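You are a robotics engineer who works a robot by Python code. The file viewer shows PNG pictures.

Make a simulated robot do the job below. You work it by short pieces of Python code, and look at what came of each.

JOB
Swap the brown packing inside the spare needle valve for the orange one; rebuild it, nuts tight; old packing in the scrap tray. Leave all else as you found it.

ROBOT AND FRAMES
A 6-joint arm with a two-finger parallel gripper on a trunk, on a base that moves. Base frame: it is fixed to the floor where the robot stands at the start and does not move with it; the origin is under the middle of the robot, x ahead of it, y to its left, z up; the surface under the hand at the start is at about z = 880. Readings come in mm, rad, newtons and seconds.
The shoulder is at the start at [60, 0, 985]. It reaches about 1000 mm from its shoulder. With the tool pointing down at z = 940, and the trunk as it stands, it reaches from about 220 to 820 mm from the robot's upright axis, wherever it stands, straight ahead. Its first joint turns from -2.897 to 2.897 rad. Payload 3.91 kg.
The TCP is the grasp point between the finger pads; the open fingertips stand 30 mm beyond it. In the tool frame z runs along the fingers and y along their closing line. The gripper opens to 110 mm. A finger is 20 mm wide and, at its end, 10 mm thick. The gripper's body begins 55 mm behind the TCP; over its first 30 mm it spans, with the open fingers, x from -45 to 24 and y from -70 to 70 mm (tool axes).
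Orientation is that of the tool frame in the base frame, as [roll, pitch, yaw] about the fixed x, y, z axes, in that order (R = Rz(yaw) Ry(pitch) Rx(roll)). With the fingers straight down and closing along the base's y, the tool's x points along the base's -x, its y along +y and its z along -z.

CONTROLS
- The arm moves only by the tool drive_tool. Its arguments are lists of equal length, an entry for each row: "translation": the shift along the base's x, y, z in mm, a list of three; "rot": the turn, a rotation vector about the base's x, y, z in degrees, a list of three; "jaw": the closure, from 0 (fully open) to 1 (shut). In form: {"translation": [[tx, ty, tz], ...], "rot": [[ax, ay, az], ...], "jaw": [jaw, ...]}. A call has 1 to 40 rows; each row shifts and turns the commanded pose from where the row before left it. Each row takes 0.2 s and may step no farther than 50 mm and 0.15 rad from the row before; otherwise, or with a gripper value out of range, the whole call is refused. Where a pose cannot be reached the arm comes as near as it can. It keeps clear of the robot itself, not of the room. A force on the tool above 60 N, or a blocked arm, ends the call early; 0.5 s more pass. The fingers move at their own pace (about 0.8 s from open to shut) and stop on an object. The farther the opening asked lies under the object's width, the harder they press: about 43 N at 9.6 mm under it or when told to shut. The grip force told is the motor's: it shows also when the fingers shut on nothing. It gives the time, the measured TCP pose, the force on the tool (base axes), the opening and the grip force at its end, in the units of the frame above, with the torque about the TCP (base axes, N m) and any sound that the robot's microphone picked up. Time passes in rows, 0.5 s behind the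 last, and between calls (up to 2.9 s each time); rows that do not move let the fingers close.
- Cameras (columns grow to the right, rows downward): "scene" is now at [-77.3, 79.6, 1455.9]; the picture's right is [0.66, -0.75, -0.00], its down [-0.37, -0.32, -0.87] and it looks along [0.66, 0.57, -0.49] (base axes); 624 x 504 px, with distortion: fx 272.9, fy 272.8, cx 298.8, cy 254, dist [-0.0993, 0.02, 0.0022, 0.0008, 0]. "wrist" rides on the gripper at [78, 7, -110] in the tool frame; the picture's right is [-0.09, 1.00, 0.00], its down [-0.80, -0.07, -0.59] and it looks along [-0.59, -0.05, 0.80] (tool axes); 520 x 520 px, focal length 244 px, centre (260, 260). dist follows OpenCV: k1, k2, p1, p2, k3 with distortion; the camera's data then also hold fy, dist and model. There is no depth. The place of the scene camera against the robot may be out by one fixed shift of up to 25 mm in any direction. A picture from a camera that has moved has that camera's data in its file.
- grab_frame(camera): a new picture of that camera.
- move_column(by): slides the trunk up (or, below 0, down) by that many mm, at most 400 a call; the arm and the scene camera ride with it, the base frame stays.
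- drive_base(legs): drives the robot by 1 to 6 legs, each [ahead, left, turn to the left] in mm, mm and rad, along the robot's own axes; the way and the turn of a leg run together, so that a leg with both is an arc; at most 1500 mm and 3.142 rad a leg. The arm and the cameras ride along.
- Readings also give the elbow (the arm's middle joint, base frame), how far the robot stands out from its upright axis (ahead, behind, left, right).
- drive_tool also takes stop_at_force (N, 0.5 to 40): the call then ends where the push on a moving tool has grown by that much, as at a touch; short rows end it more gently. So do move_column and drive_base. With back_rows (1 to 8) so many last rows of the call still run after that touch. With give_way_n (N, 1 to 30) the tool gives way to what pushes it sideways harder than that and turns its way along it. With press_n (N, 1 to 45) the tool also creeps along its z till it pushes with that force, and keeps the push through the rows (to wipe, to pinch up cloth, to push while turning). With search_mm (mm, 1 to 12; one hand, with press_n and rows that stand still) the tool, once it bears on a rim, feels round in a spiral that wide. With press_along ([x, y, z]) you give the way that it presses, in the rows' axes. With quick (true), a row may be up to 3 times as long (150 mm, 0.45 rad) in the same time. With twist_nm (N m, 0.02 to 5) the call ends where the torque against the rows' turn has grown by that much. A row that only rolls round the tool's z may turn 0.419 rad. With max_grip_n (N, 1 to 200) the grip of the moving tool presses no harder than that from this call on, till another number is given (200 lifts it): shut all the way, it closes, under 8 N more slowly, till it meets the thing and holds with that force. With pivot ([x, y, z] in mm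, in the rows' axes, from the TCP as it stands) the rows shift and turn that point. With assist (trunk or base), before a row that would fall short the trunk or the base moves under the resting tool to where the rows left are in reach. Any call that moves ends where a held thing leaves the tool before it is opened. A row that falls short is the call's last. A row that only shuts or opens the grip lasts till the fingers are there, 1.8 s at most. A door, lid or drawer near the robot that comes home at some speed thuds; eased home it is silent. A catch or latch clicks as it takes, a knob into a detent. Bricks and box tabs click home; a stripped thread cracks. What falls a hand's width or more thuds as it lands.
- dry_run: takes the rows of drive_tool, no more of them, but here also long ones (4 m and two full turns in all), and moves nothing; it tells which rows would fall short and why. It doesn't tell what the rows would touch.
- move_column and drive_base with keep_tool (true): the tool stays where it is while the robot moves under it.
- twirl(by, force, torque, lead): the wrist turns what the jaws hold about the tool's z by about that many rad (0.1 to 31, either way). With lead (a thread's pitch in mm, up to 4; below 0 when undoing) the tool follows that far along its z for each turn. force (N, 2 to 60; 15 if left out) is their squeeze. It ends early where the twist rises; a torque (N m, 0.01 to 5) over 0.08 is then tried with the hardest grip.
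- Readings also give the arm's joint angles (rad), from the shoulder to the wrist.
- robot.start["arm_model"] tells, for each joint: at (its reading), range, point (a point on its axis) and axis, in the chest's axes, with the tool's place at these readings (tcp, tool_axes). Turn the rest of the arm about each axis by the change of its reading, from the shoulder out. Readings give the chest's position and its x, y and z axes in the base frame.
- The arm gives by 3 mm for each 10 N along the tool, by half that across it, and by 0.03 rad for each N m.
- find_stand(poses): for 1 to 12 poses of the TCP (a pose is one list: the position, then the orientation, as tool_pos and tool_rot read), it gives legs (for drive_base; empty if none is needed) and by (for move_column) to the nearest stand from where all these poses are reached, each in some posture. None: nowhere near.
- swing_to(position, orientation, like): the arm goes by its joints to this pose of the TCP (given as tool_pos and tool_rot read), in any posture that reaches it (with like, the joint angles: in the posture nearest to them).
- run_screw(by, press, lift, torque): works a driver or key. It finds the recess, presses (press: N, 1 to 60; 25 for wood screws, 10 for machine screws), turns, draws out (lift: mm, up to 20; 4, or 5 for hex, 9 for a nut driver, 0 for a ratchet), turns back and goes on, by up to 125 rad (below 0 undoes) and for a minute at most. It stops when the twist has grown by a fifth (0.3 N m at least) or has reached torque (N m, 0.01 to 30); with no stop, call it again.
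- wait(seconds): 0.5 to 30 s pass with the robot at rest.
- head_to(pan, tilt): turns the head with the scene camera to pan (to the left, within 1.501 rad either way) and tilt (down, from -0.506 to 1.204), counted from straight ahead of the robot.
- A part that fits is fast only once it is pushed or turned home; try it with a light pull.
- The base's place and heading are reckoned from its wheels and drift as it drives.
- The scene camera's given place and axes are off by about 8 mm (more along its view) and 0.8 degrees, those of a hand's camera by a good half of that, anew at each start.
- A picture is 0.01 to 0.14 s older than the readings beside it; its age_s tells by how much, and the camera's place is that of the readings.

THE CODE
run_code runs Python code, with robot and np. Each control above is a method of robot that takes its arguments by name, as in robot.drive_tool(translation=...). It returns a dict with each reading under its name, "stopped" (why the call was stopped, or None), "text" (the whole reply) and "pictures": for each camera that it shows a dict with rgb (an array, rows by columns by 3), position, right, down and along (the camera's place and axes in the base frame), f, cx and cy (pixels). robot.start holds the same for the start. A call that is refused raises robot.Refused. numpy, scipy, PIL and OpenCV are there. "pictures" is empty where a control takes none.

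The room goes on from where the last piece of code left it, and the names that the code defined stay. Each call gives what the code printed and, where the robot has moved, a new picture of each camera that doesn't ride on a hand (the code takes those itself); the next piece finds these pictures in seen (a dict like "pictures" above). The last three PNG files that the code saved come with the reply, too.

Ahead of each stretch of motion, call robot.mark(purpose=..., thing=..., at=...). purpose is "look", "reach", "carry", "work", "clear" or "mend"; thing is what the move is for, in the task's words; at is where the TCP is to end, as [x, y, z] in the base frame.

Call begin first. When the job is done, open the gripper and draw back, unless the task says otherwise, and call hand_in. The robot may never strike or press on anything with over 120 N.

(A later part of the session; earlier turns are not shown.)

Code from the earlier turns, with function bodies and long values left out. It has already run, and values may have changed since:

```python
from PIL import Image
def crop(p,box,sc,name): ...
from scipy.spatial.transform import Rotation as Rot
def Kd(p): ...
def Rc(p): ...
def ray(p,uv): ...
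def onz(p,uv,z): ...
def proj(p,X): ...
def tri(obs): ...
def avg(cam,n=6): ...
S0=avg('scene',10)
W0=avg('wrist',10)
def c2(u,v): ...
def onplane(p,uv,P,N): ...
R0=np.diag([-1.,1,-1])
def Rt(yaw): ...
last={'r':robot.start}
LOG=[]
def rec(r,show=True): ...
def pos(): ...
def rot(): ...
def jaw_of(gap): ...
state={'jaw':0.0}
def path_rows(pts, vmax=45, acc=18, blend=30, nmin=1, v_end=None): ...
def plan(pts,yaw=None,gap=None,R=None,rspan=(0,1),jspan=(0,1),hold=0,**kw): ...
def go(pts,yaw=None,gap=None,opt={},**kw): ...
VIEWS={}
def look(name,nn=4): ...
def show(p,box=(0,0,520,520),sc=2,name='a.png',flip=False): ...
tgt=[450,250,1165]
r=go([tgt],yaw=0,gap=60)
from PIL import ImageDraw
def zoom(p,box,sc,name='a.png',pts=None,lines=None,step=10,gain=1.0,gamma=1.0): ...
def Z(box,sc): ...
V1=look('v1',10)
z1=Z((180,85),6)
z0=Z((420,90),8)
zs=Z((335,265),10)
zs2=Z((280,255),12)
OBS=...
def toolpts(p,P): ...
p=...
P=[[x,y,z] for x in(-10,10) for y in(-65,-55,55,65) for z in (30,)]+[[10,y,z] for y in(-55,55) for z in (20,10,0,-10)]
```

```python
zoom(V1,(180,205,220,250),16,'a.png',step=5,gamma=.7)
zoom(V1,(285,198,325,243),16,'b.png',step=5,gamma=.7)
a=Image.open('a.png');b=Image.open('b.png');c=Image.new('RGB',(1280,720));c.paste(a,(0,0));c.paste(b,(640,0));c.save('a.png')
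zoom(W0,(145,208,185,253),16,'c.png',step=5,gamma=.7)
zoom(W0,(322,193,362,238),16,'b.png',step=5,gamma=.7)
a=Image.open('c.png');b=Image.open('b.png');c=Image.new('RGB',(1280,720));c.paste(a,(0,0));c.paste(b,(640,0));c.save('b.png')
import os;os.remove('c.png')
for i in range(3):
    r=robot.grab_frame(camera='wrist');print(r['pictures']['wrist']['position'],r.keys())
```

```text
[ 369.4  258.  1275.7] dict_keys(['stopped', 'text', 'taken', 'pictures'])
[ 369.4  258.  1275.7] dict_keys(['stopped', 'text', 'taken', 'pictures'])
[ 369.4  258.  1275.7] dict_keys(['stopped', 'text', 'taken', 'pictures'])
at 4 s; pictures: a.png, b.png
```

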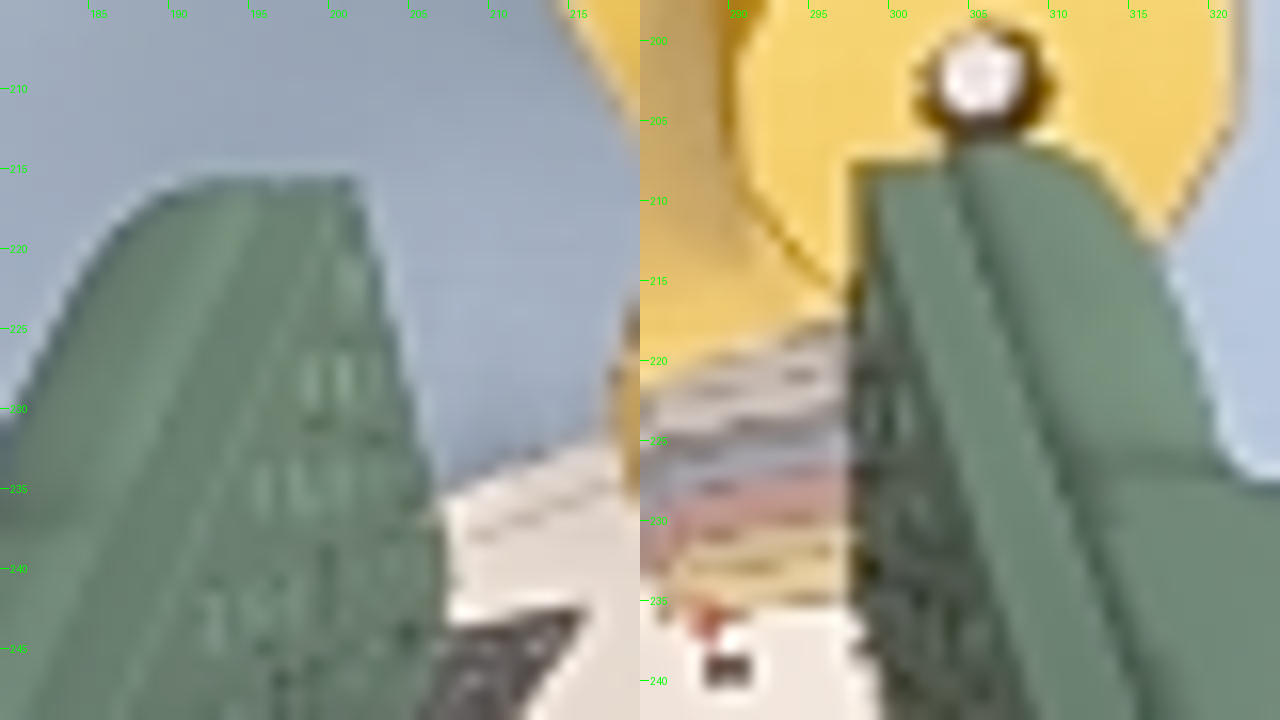

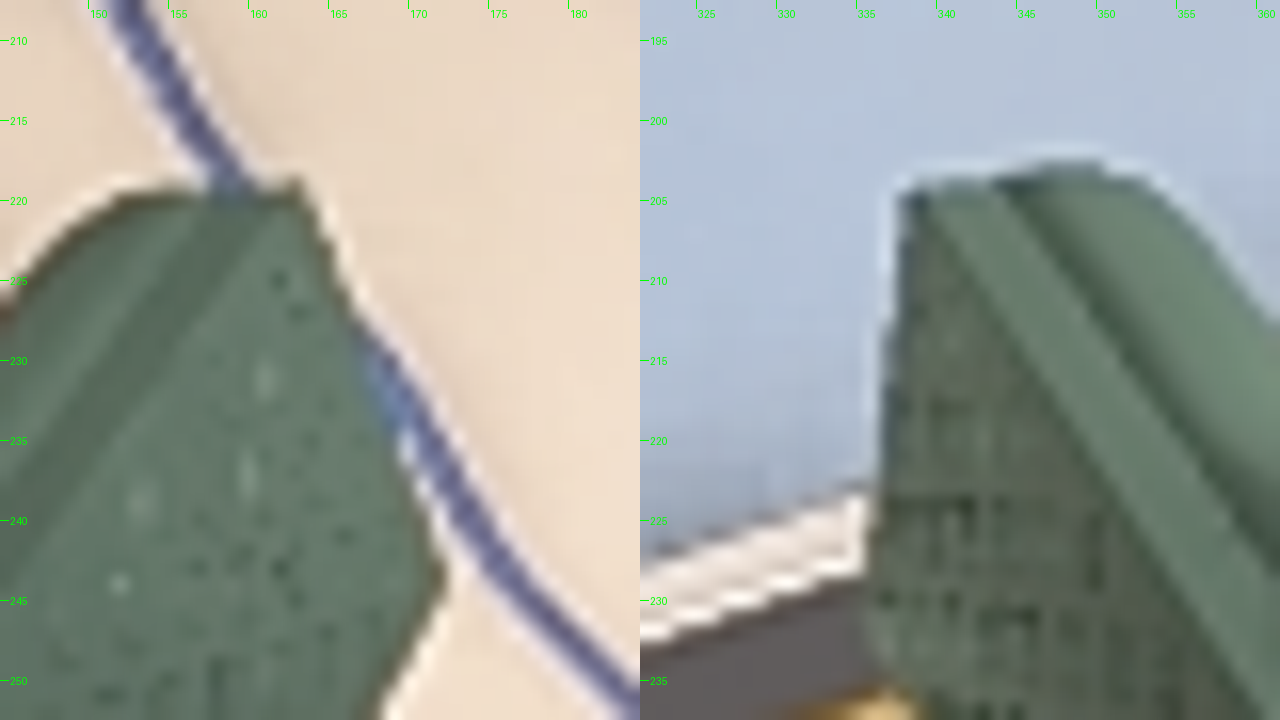

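```python
from scipy.optimize import least_squares
HE_p0=np.array([78.5,7.,-110.3]); 
M=(W0['tR'].T@Rc(W0)+V1['tR'].T@Rc(V1))/2; U,_,Vt=np.linalg.svd(M); HE_R0=U@Vt
FING=[((1,-30,30),(201.7,215.4)),((-1,-30,30),(207.6,240.5)),((1,30,30),(297.5,207.5)),((-1,30,30),(297.4,232.5)),
      ((1,-55,30),(163.2,218.8)),((-1,-55,30),(172.4,244.0)),((1,55,30),(337.5,204.0)),((-1,55,30),(335.3,229.5))]
def rv(v): return Rot.from_rotvec(v).as_matrix()
def pin(Xc,f=243.7): return np.c_[260+f*Xc[:,0]/Xc[:,2],260+f*Xc[:,1]/Xc[:,2]]
def view_tool(p):
    # tool pose from the two noisy readings (tool and camera), averaged
    Rb=Rc(p)@HE_R0.T; R=Rot.from_matrix([Rb,p['tR']]).mean().as_matrix()
    return (p['tp']+p['position']-R@HE_p0)/2,R
CAL={}
def BA(extra=None,verbose=True,skip=()):
    vs=sorted({v for o in OBS.values() for v in o if v!='s0' and v not in skip}); ks=[k for k,o in OBS.items() if len([v for v in o if v not in skip])>=2]
    X0=np.array([CAL.get('pts',{}).get(k,None) if k in CAL.get('pts',{}) else tri([(VIEWS[v],np.array(uv)) for v,uv in OBS[k].items()])[0] for k in ks])
    T={v:view_tool(VIEWS[v]) for v in vs}
    def unpack(x): return x[:6],x[6:12],x[12:14],x[14:14+6*len(vs)].reshape(-1,6),x[14+6*len(vs):].reshape(-1,3)
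    def res(x,det=False):
        he,sc,fw,dv,X=unpack(x); hp=HE_p0+he[:3];hR=rv(he[3:])@HE_R0; out=[];D={}
        out+=list(he[:3]/4)+list(he[3:]/0.007)+list(sc[:3]/15)+list(sc[3:]/0.012)+[(fw[0]-10)/1,fw[1]/.4]
        out+=list((dv[:,:3]/0.6).ravel())+list((dv[:,3:]/0.002).ravel())
        P=np.array([[a[0]*fw[0],a[1]+np.sign(a[1])*fw[1],a[2]] for a,b in FING]);e=pin((P-hp)@hR)-np.array([b for a,b in FING]);out+=list((e/.4).ravel());D['fing']=e
        cams={}
        for i,v in enumerate(vs):
            R=rv(dv[i,3:])@T[v][1];tp=T[v][0]+dv[i,:3];cams[v]=(tp+R@hp,R@hR,tp,R)
        Rs=rv(sc[3:])@Rc(S0);ps_=dict(S0);ps_.update(position=S0['position']+sc[:3],right=Rs[:,0],down=Rs[:,1],along=Rs[:,2])
        for j,k in enumerate(ks):
            for v,uv in OBS[k].items():
                if v in skip: continue
                if v=='s0': e=proj(ps_,X[j])[0]-uv; out+=list(e/.5)
                else: e=pin(((X[j]-cams[v][0])@cams[v][1])[None])[0]-uv; out+=list(e/.35)
                D[k,v]=e
        if extra: out+=list(extra(dict(zip(ks,X))))
        if det: return D,hp,hR,cams,ps_,dict(zip(ks,X)),dv,fw
        return np.array(out)
    x0=np.r_[np.zeros(12),10,0,np.zeros(6*len(vs)),X0.ravel()]
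    s=least_squares(res,x0,x_scale='jac',loss='soft_l1',f_scale=2)
    D,hp,hR,cams,ps_,pts,dv,fw=res(s.x,True)
    cov=np.linalg.pinv(s.jac.T@s.jac);sd=np.sqrt(np.diag(cov))
    CAL.update(hp=hp,hR=hR,cams=cams,scene=ps_,pts=pts,fw=fw)
    if verbose:
        print('he',hp,np.degrees(s.x[3:6]),'sd',sd[:3],np.degrees(sd[3:6]),'fw',fw,'scene',s.x[6:9],np.degrees(s.x[9:12]))
        print('fing',np.abs(D['fing']).max())
        for j,k in enumerate(ks): print(k,pts[k].round(1),'sd',sd[14+6*len(vs)+3*j:][:3].round(1),{v:tuple(D[k,v].round(1).tolist()) for v in OBS[k] if (k,v) in D and np.abs(D[k,v]).max()>.6})
        for i,v in enumerate(vs): print(v,dv[i,:3].round(2),np.degrees(dv[i,3:]).round(2),cams[v][2].round(1))
def ex1(P): return [(P['sFR'][2]-P[k][2])/.3 for k in('sFL','sBL','sBR')]+[(P['nutL'][2]-P['nutR'][2])/.5,(P['yFL'][2]-P['yFR'][2])/.3]
BA(ex1)
```

```text
he [  74.845   11.495 -112.039] [-0.629  0.086  0.083] sd [1.011 0.969 0.99 ] [0.302 0.354 0.159] fw [9.245 0.359] scene [-7.81   3.963  4.633] [-0.393 -0.296  0.202]
fing 0.7015229680038715
sFR [455.  183.6 889.6] sd [1.9 1.8 2.8] {}
sFL [411.4 322.7 889.6] sd [1.9 1.5 2.8] {}
sBL [483.5 345.5 889.6] sd [2.1 1.6 2.8] {}
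sBR [528.2 207.  889.6] sd [2.3 2.1 2.8] {}
nutL [ 457.6  295.6 1087.1] sd [1.6 0.9 3.3] {}
nutR [ 477.8  231.2 1087.1] sd [1.9 0.9 3.3] {}
orange [446.9 397.9 896.2] sd [2.1 2.  4.6] {}
yFL [ 434.9  299.3 1061.6] sd [1.2 0.9 3.1] {}
yFR [ 461.3  214.5 1061.6] sd [1.5 1.1 3.1] {}
cube [492.  584.8 923.4] sd [2.9 5.1 6. ] {}
v1 [ 0.19 -0.01  0.02] [ 0.01 -0.03  0.  ] [ 448.4  251.4 1164.6]
w0 [-0.18  0.01 -0.03] [-0.    0.04  0.04] [ 452.8 -126.1 1234.2]
at 4 s; pictures: none, as the robot has not moved
```

```python
cmd={'p':np.array([448.9,251.0,1164.6]),'R':Rt(0)}
def plan(pts,yaw=None,gap=None,R=None,rspan=(0,1),jspan=(0,1),hold=0,**kw):
    p0=cmd['p']; Rg=R if R is not None else (Rt(yaw) if yaw is not None else cmd['R'])
    r_=Rot.from_matrix(Rg@cmd['R'].T).as_rotvec()
    nmin=kw.pop('nmin',1)
    while True:
        Q,s=path_rows([p0]+list(pts),nmin=nmin,**kw)
        u=np.clip((s-rspan[0])/(rspan[1]-rspan[0]),0,1); du=np.diff(np.r_[0,u])
        if np.linalg.norm(r_)*du.max()<=0.147: break
        nmin=len(Q)+1
    j0=state['jaw'];j1=j0 if gap is None else jaw_of(gap)
    uj=np.clip((s-jspan[0])/(jspan[1]-jspan[0]),0,1)
    tr=np.diff(np.vstack([p0,Q]),axis=0).tolist();ro=(np.degrees(r_)[None]*du[:,None]).tolist();jw=(j0+(j1-j0)*uj).tolist()
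    for i in range(hold): tr.append([0,0,0]);ro.append([0,0,0]);jw.append(j1)
    return dict(translation=tr,rot=ro,jaw=[float(np.clip(j,0,1)) for j in jw])
def run(a,**opt):
    r=robot.drive_tool(**a,**opt); state['jaw']=a['jaw'][-1]
    cmd['p']=cmd['p']+np.sum(a['translation'],0)
    for q in a['rot']: cmd['R']=rv(np.radians(q))@cmd['R']
    rec(r); print('   cmd',cmd['p'].round(1),'meas-cmd',(pos()-cmd['p']).round(1), np.degrees(Rot.from_matrix(rot()@cmd['R'].T).as_rotvec()).round(2))
    return r
def go(pts,yaw=None,gap=None,opt={},**kw): return run(plan(pts,yaw,gap,**kw),**opt)
YAW=17.4-90
tgt=[457.6,295.6,1135]
robot.mark(purpose='reach',thing='left nut',at=tgt)
r=go([tgt],yaw=YAW,gap=44)
V2=look('v2',8);show(V2)
print(view_tool(V2)[0]);print(r['text'])
```

```text
t 7.1 pos [455.6, 296.8, 1134.6] rxy/yaw [ -0.32  -0.11 -72.74] F [-0.1, 0.1, -0.4] T [0.0, -0.01, 0.02] gap 44.5 gf 0.2 stop None
   cmd [ 457.6  295.6 1135. ] meas-cmd [-2.   1.2 -0.4] [-0.2   0.27 -0.14]
[ 456.194  296.568 1134.452]
t: 7.1
tool_pos: [455.6, 296.8, 1134.6]
tool_rot: [-3.136, 0.002, 1.872]
contact_force: [-0.1, 0.1, -0.4]
torque: [0.0, -0.01, 0.02]
finger_gap: 44.5
finger_force: 0.2
joint angles: [-0.773, 0.426, 0.0, 1.164, -0.002, 1.555, 2.042]
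elbow: [155.6, 91.0, 1397.7]
joints allow a turn about the tool's z of: [0.873, -4.887]
trunk travel left (down, up): [-400.0, 140.0]
robot x, y, heading: [0.0, 0.5, 0.005]
stands out: [518.0, 280.0, 399.0, 280.0]
chest position: [-0.5, 1.8, 985.0]
chest axes: [[1.0, 0.0, -0.0006], [0.0, 1.0, -0.001], [0.0006, 0.001, 1.0]]
head pan, tilt: [0.716, 0.506]
at 7 s; pictures: scene, a.png
```

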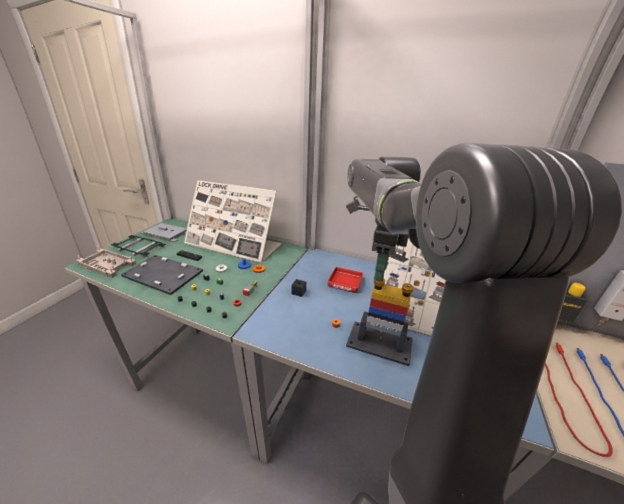

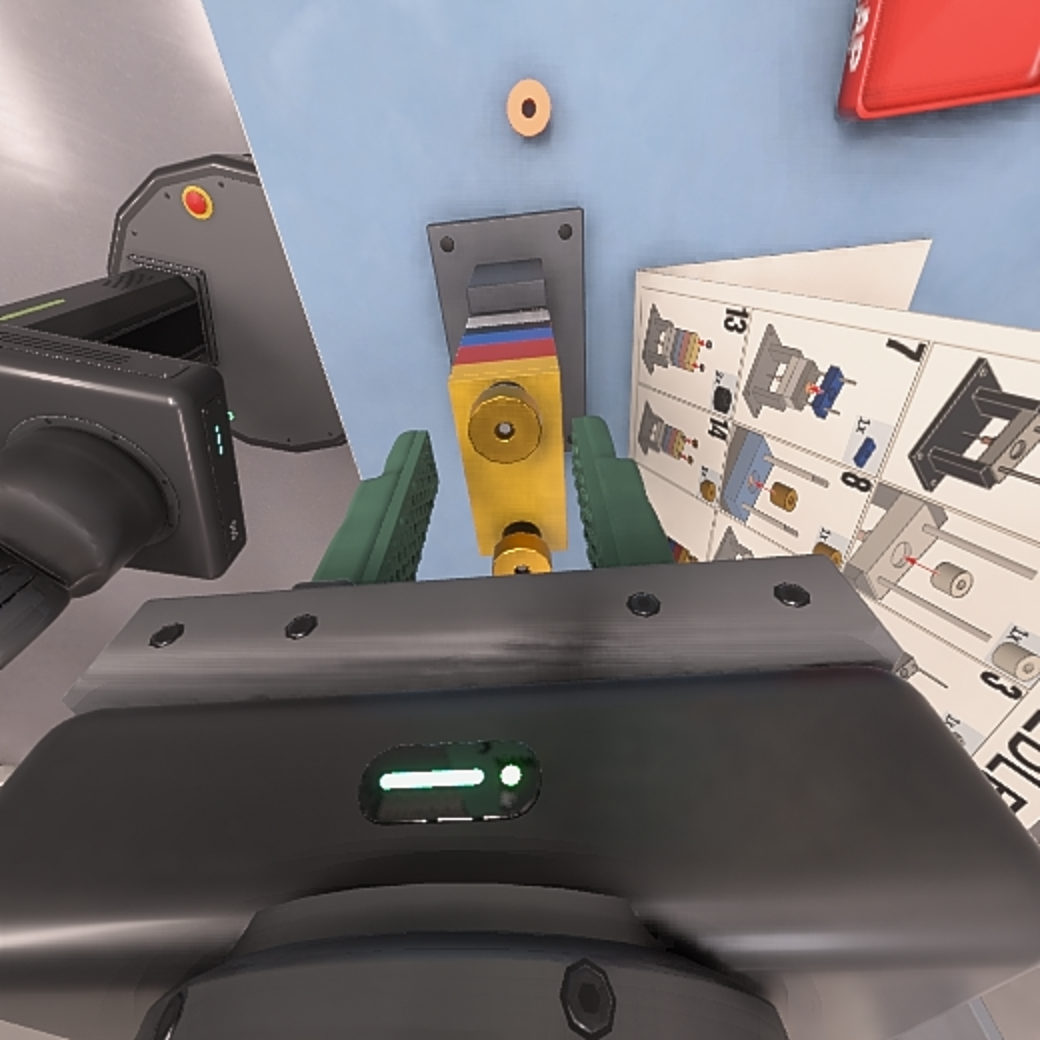

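```python
zoom(V2,(200,180,310,295),10,'a.png')
zoom(V2,(205,30,305,185),7,'b.png',gamma=.8)
im=Image.fromarray(V2['rgb']).crop((310,130,520,390)).rotate(90,expand=True);im.resize((im.width*5,im.height*5),Image.BICUBIC).save('c.png')
```

```text
at 7 s; pictures: a.png, b.png, c.png
```

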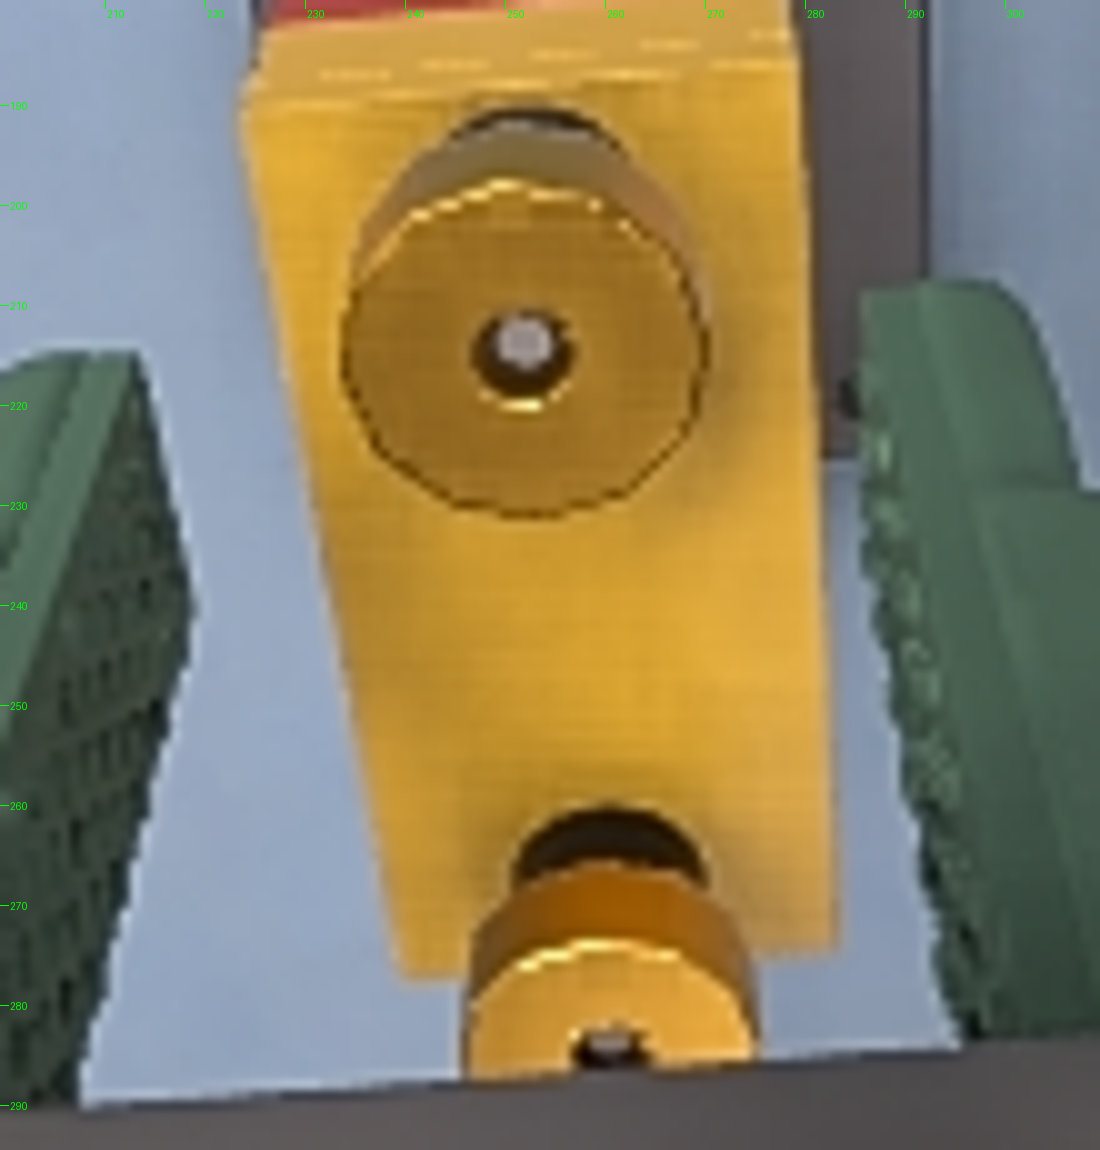

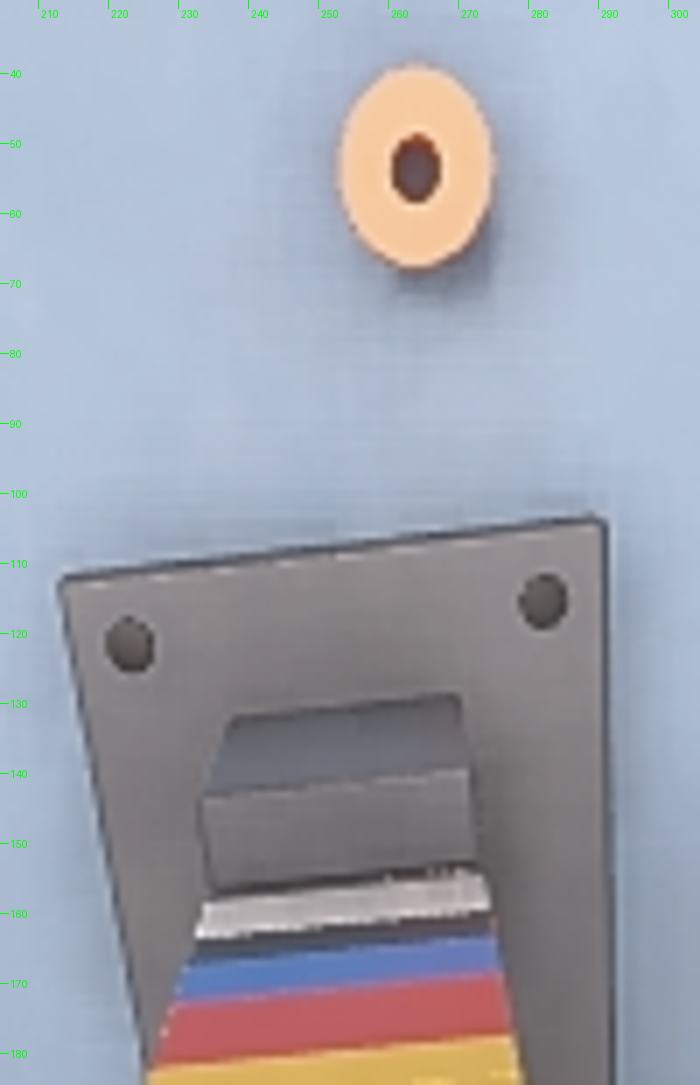

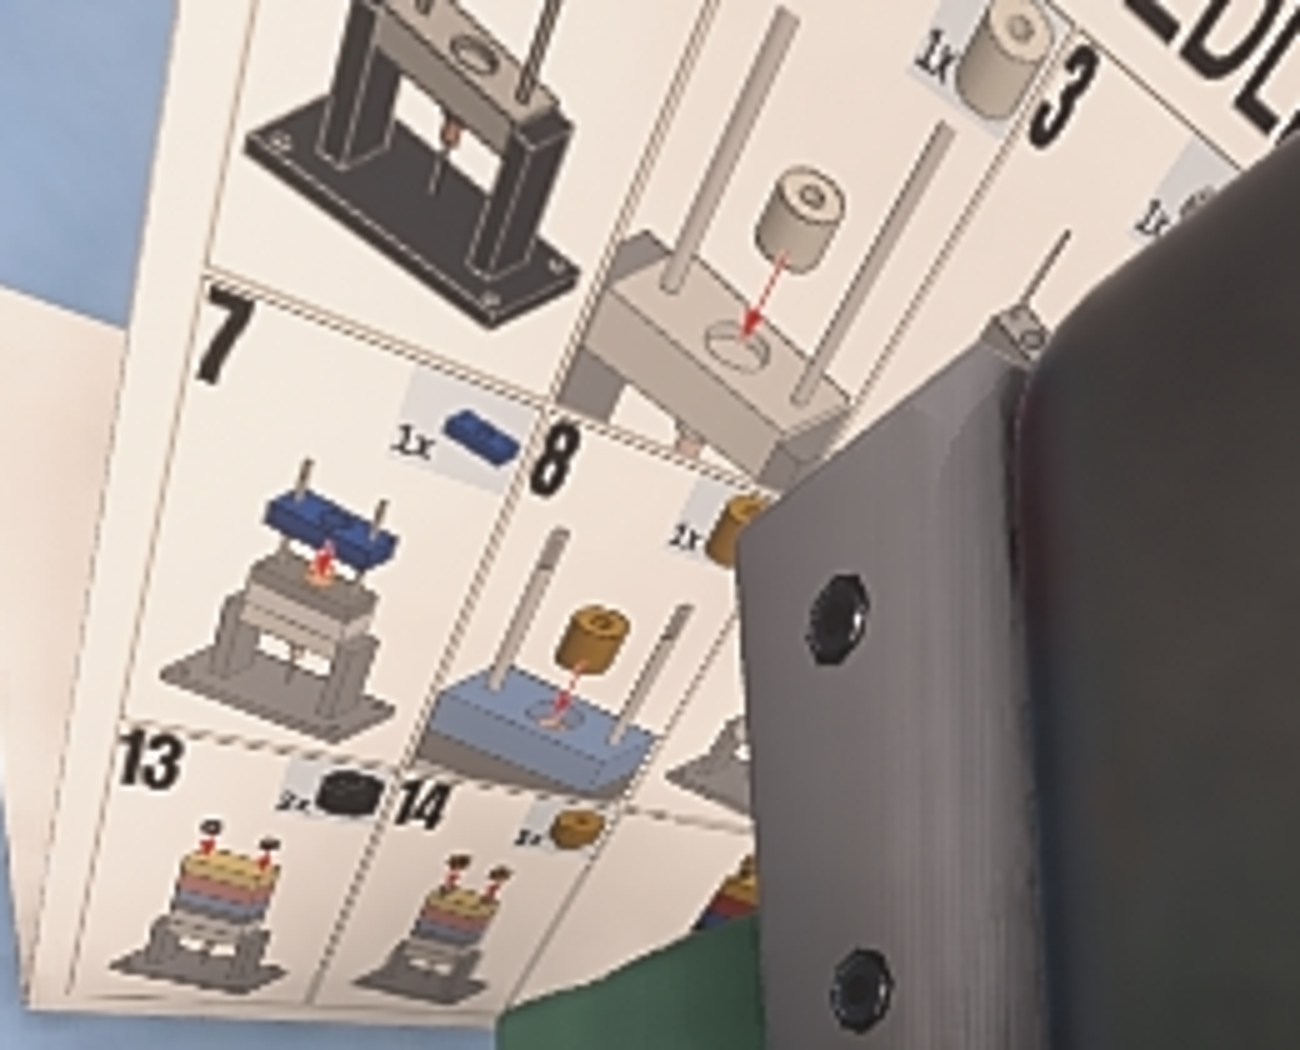

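```python
za=Z((200,180),10);zb=Z((205,30),7)
OBS['nutL']['v2']=za(524,354);OBS['nutR']['v2']=za(611,1056)
OBS['sFL']['v2']=zb(131,645);OBS['sBL']['v2']=zb(543,601);OBS['orange']['v2']=zb(416,168)
OBS['yFL']['v2']=za(243,112);OBS['yFR']['v2']=za(401,979)
OBS['bFL']={'v1':z1(772,80),'v2':zb(60,581)};OBS['bBL']={'v1':z1(878,494),'v2':zb(606,521)}
OBS['studL']={'v1':z1(758,704),'v2':za(525,341)}
FING+=[((1,-22.1,30),za(137,350)),((-1,-22.1,30),za(197,603)),((1,22.1,30),za(860,288))]
BA(ex1)
def cam(name):
    c=CAL['cams'][name];p=dict(VIEWS[name]);p.update(position=c[0],right=c[1][:,0],down=c[1][:,1],along=c[1][:,2],tp=c[2],tR=c[3]);return p
c2_=cam('v2');P=CAL['pts']
zn=P['nutL'][2];zy=P['yFL'][2]
print('nut dia',np.linalg.norm(onz(c2_,za(341,357),zn)-onz(c2_,za(710,350),zn)),'hole',np.linalg.norm(onz(c2_,za(473,354),zn)-onz(c2_,za(576,352),zn)),'stud',np.linalg.norm(onz(c2_,za(497,341),zn)-onz(c2_,za(553,341),zn)))
for uv in [(243,112),(801,68),(401,979),(839,948)]: print(onz(c2_,za(*uv),zy))
zo=P['orange'][2];print('orange dia',np.linalg.norm(onz(c2_,zb(338,168),zo)-onz(c2_,zb(495,165),zo)),np.linalg.norm(onz(c2_,zb(390,168),zo)-onz(c2_,zb(442,168),zo)))
```

```text
he [  74.816   12.088 -113.438] [-0.466  0.339  0.134] sd [0.708 0.466 0.778] [0.14  0.202 0.119] fw [9.355 0.753] scene [-8.812  5.1    6.934] [-0.564 -0.209  0.154]
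fing 0.6445176627728131
sFR [452.9 182.6 891.1] sd [0.9 1.  1.8] {}
sFL [409.4 321.6 891.1] sd [0.9 0.8 1.9] {}
sBL [481.3 344.2 891.1] sd [0.9 0.9 1.9] {}
sBR [525.9 205.6 891.1] sd [1.2 1.2 1.9] {}
nutL [ 456.9  295.4 1087.3] sd [0.6 0.5 1.1] {}
nutR [ 477.3  230.7 1087.4] sd [0.7 0.7 1.1] {}
orange [445.5 397.3 895.8] sd [0.9 1.  2.6] {}
yFL [ 433.5  299.  1062.7] sd [0.6 0.5 1.1] {}
yFR [ 459.8  214.2 1062.7] sd [0.6 0.7 1.1] {}
cube [490.8 583.8 923.1] sd [2.1 4.5 5.1] {}
bFL [395.5 328.7 890. ] sd [0.9 0.8 2.7] {}
bBL [488.8 358.3 887.5] sd [1.  0.9 3.3] {}
studL [ 457.   295.5 1085.5] sd [0.6 0.5 1.1] {}
v1 [-0.11 -0.18  0.03] [-0.05 -0.04 -0.04] [ 448.1  251.3 1164.6]
v2 [ 0.35  0.06 -0.07] [0.04 0.01 0.06] [ 456.5  296.6 1134.4]
w0 [-0.22  0.11  0.03] [0.03 0.05 0.05] [ 452.7 -126.  1234.2]
nut dia 26.497124403663694 hole 7.395406814744428 stud 4.005546256998015
[ 433.333  299.098 1062.664]
[ 474.907  311.584 1062.664]
[ 459.657  214.432 1062.664]
[ 501.114  227.398 1062.664]
orange dia 24.750050532864275 8.201004470762154
at 7 s; pictures: none, as the robot has not moved
```

```python
def circ(c,r,z=None,nn=48):
    a=np.linspace(0,2*np.pi,nn+1);c=np.array(c,float)
    return np.c_[c[0]+r*np.cos(a),c[1]+r*np.sin(a),np.full(nn+1,c[2] if z is None else z)]
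NL=P['nutL'].copy();NR=P['nutR'].copy()
t=(NL-NR);t[2]=0;SP=np.linalg.norm(t);t/=SP;n=np.array([t[1],-t[0],0]);C=(NL+NR)/2;C[2]=0
print(SP,np.degrees(np.arctan2(n[1],n[0])),C)
def zof(p,uv,P0,N): return onplane(p,uv,P0,N)[2]
c1_=cam('v1')
# heights along the near side of the right nut, assuming radius r
for nm,y,rr in [('headtop',943,13.2),('headbot',880,13.2),('dark',862,9),('dark',862,10),('spacerbot',808,9),('spacerbot',808,10)]:
    print(nm,rr,zof(c2_,za(608,y),NR+t*rr,t))
print('spacer w',np.linalg.norm(onz(c2_,za(513,880),1066)-onz(c2_,za(708,875),1066)))
# layer heights on the front face, view 1
for nm,uv in dict(ytop=(480,597),ymid=(480,583),ybot=(480,556),rbot=(480,512),bbot=(480,486),kbot=(480,468),gbot=(480,442)).items():
    print(nm,zof(c1_,z1(*uv),C-n*21.7,n))
for nm,uv in dict(ybot=(340,1052),rbot=(340,987),bbot=(340,950),kbot=(340,925),gbot=(340,888)).items():
    print(nm,zof(c2_,zb(*uv),C+t*44.3,t))
zoom(V1,(210,195,255,250),16,'a.png',step=5,gamma=.8)
zoom(V2,(238,250,283,290),18,'b.png',step=5,gamma=.7)
```

```text
67.80164449437315 17.478030844381273 [467.1   263.044   0.   ]
headtop 13.2 1087.949902705968
headbot 13.2 1079.28827764801
dark 9 1071.2270063675155
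dark 10 1072.531255915171
spacerbot 9 1062.9066064125998
spacerbot 10 1064.2724002830792
spacer w 18.424350554485844
ytop 1062.9412483638348
ymid 1056.6581144936854
ybot 1043.6715370205857
rbot 1019.6604671983781
bbot 1003.4922368053788
kbot 991.280511025042
gbot 971.9454318311863
ybot 1042.3179299843744
rbot 1015.6601633493924
bbot 997.8260112154461
kbot 984.434448077775
gbot 962.2515439058386
at 7 s; pictures: a.png, b.png
```

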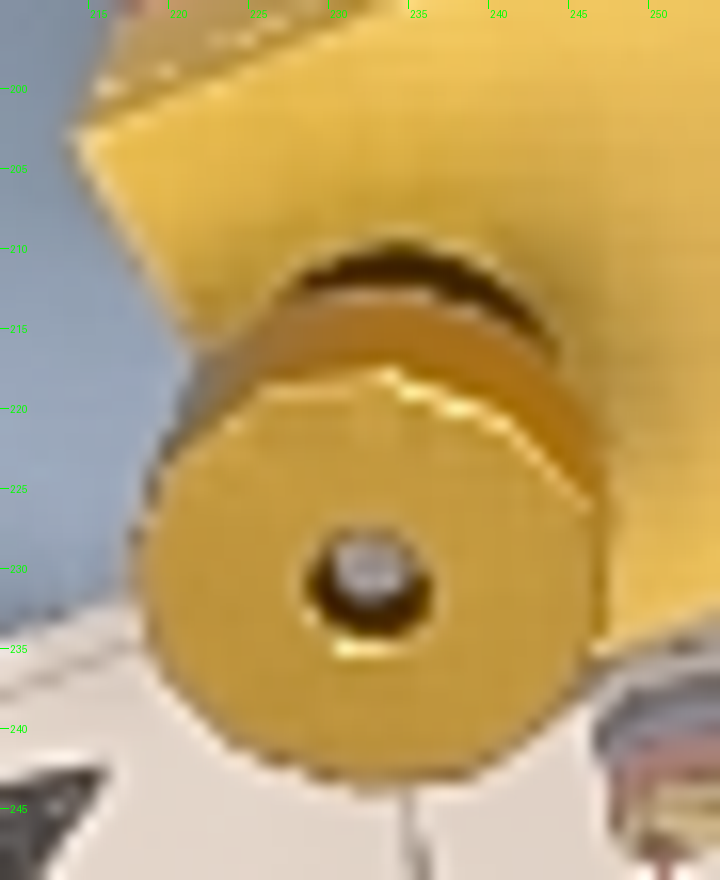

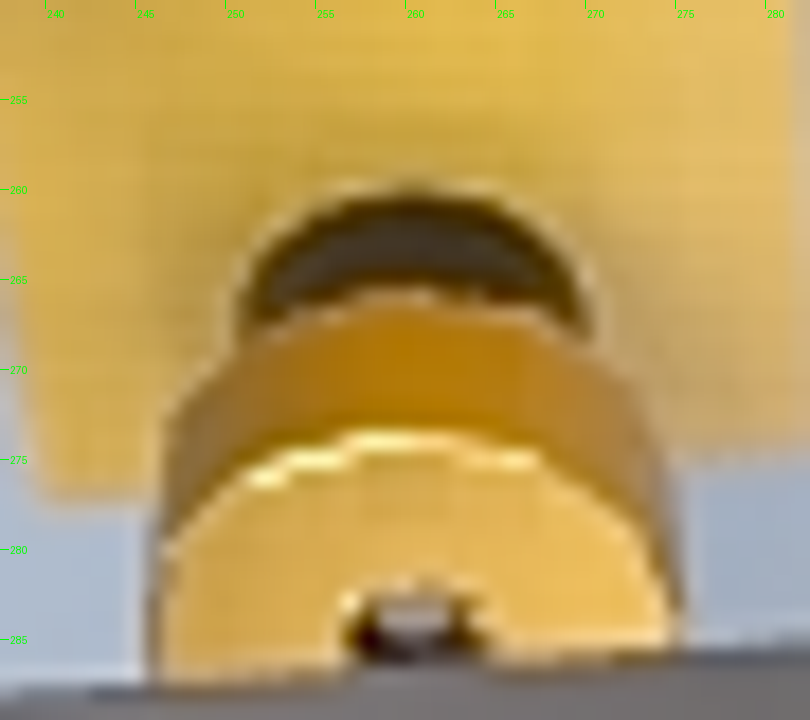

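```python
off=np.array([1.1,-1.0,0.6])   # commanded minus true
tgt=np.r_[NL[:2],1106]
robot.mark(purpose='reach',thing='left nut',at=tgt.tolist())
r=go([tgt+off],gap=35,acc=10)
V3=look('v3',6)
def camnow(p,tp=None,R=None):
    if tp is None: tp,R=view_tool(p)
    Rr=R@CAL['hR'];q=dict(p);q.update(position=tp+R@CAL['hp'],right=Rr[:,0],down=Rr[:,1],along=Rr[:,2],tp=tp,tR=R);return q
q=camnow(V3);print(q['tp'])
zoom(V3,(190,170,320,295),8,'a.png',lines=[proj(q,circ(NL,13.2)),proj(q,circ(NL,3.7)),proj(q,circ(q['tp'],1,NL[2]))])
```

```text
t 8.8 pos [458.0, 295.0, 1107.0] rxy/yaw [ -0.21  -0.34 -72.57] F [0.4, 0.2, -0.4] T [0.03, -0.01, 0.0] gap 34.7 gf 0.0 stop None
   cmd [ 458.   294.4 1106.6] meas-cmd [-0.   0.6  0.4] [-0.39  0.09  0.03]
[ 457.595  295.023 1107.199]
at 9 s; pictures: scene, a.png
```

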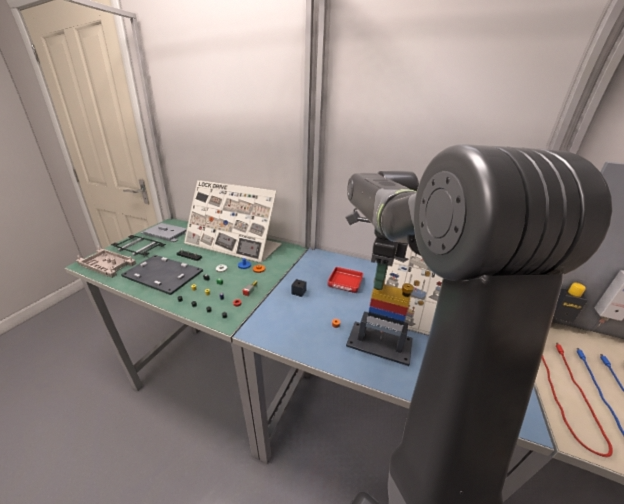

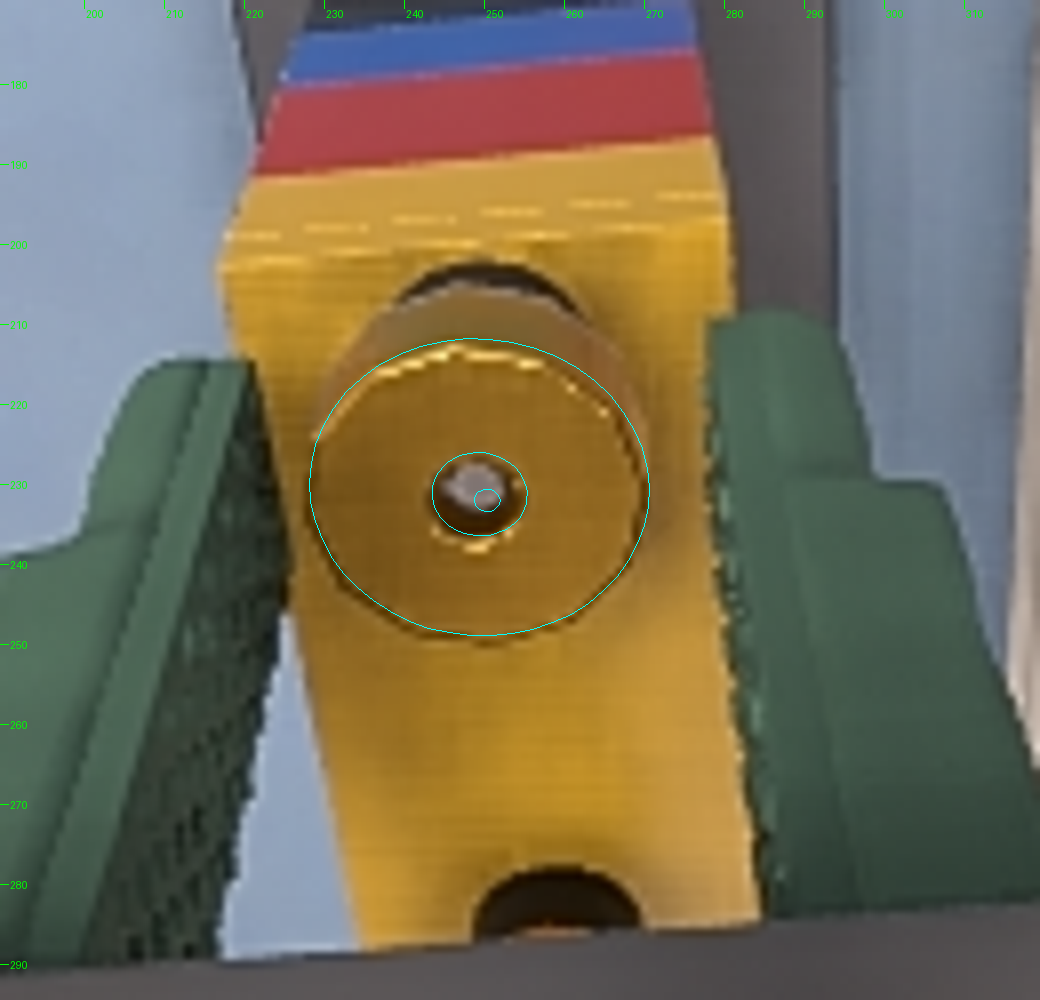

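```python
robot.mark(purpose='work',thing='left nut',at=(tgt+[0,0,6]).tolist())
r=rec(robot.twirl(by=-12.6,force=25,torque=1.5,lead=-1.5));print(r['text'])
V4=look('v4',6);q=camnow(V4);print(q['tp'])
zoom(V4,(170,150,340,295),7,'a.png',lines=[proj(q,circ(NL,13.2)),proj(q,circ(NL,3.7))])
```

```text
t 57.7 pos [457.3, 296.1, 1111.3] rxy/yaw [  0.15   0.11 109.24] F [0.1, 0.3, 0.2] T [-0.01, 0.02, 0.04] gap 41.0 gf 0.0 stop None
t: 57.7
tool_pos: [457.3, 296.1, 1111.3]
tool_rot: [3.139, -0.002, -1.235]
contact_force: [0.1, 0.3, 0.2]
mean force: [0.21, -0.39, -0.21]
torque: [-0.01, 0.02, 0.04]
finger_gap: 41.0
finger_force: 0.0
joint angles: [-0.771, 0.435, 0.0, 1.222, 0.0, 1.487, -1.136]
elbow: [156.7, 92.1, 1395.8]
trunk travel left (down, up): [-400.0, 140.0]
robot x, y, heading: [0.0, 0.5, 0.005]
stands out: [518.0, 280.0, 391.0, 280.0]
chest position: [-0.5, 1.8, 985.0]
chest axes: [[1.0, 0.0, -0.0006], [0.0, 1.0, -0.001], [0.0006, 0.001, 1.0]]
head pan, tilt: [0.716, 0.506]
fingers rolled: -12.601
strokes: 5
[ 457.374  296.347 1111.047]
at 58 s; pictures: scene, a.png
```

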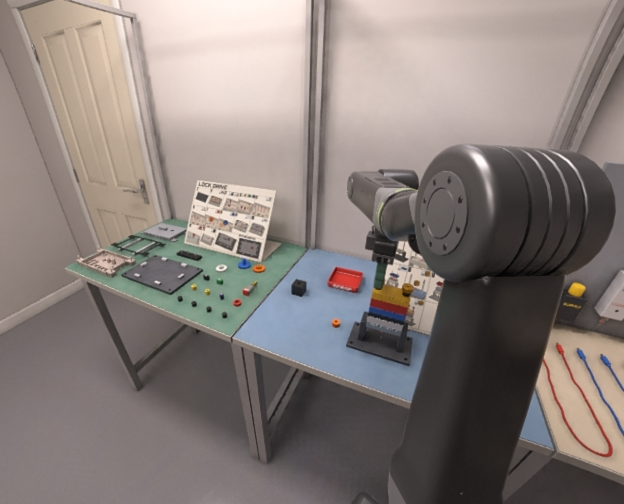

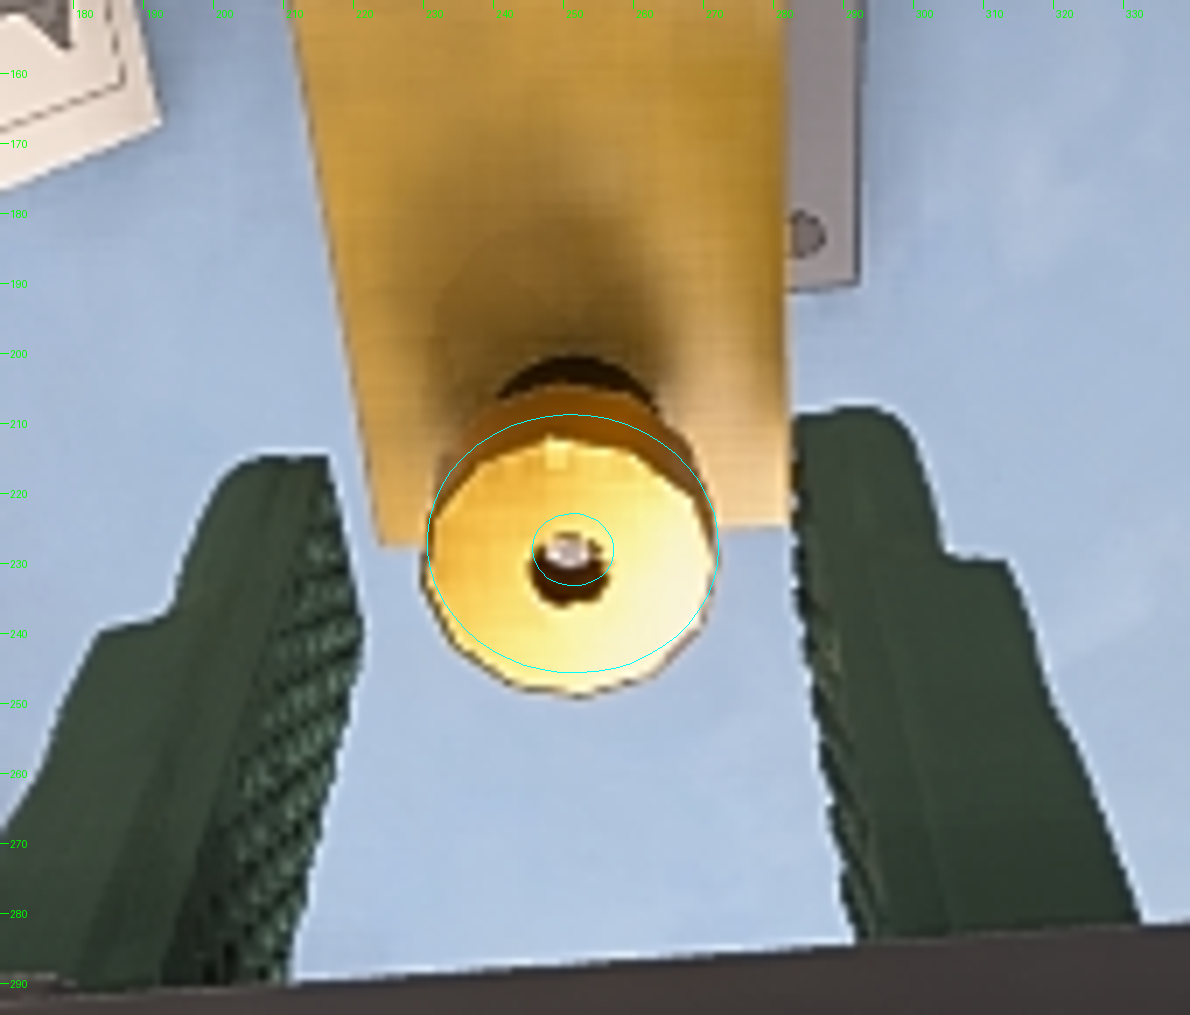

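```python
show(V4,name='b.png')
zoom(V4,(200,30,310,200),6,'a.png',gamma=.8)
zoom(V3,(200,40,310,210),6,'c.png',gamma=.8)
```

```text
at 58 s; pictures: b.png, a.png, c.png
```

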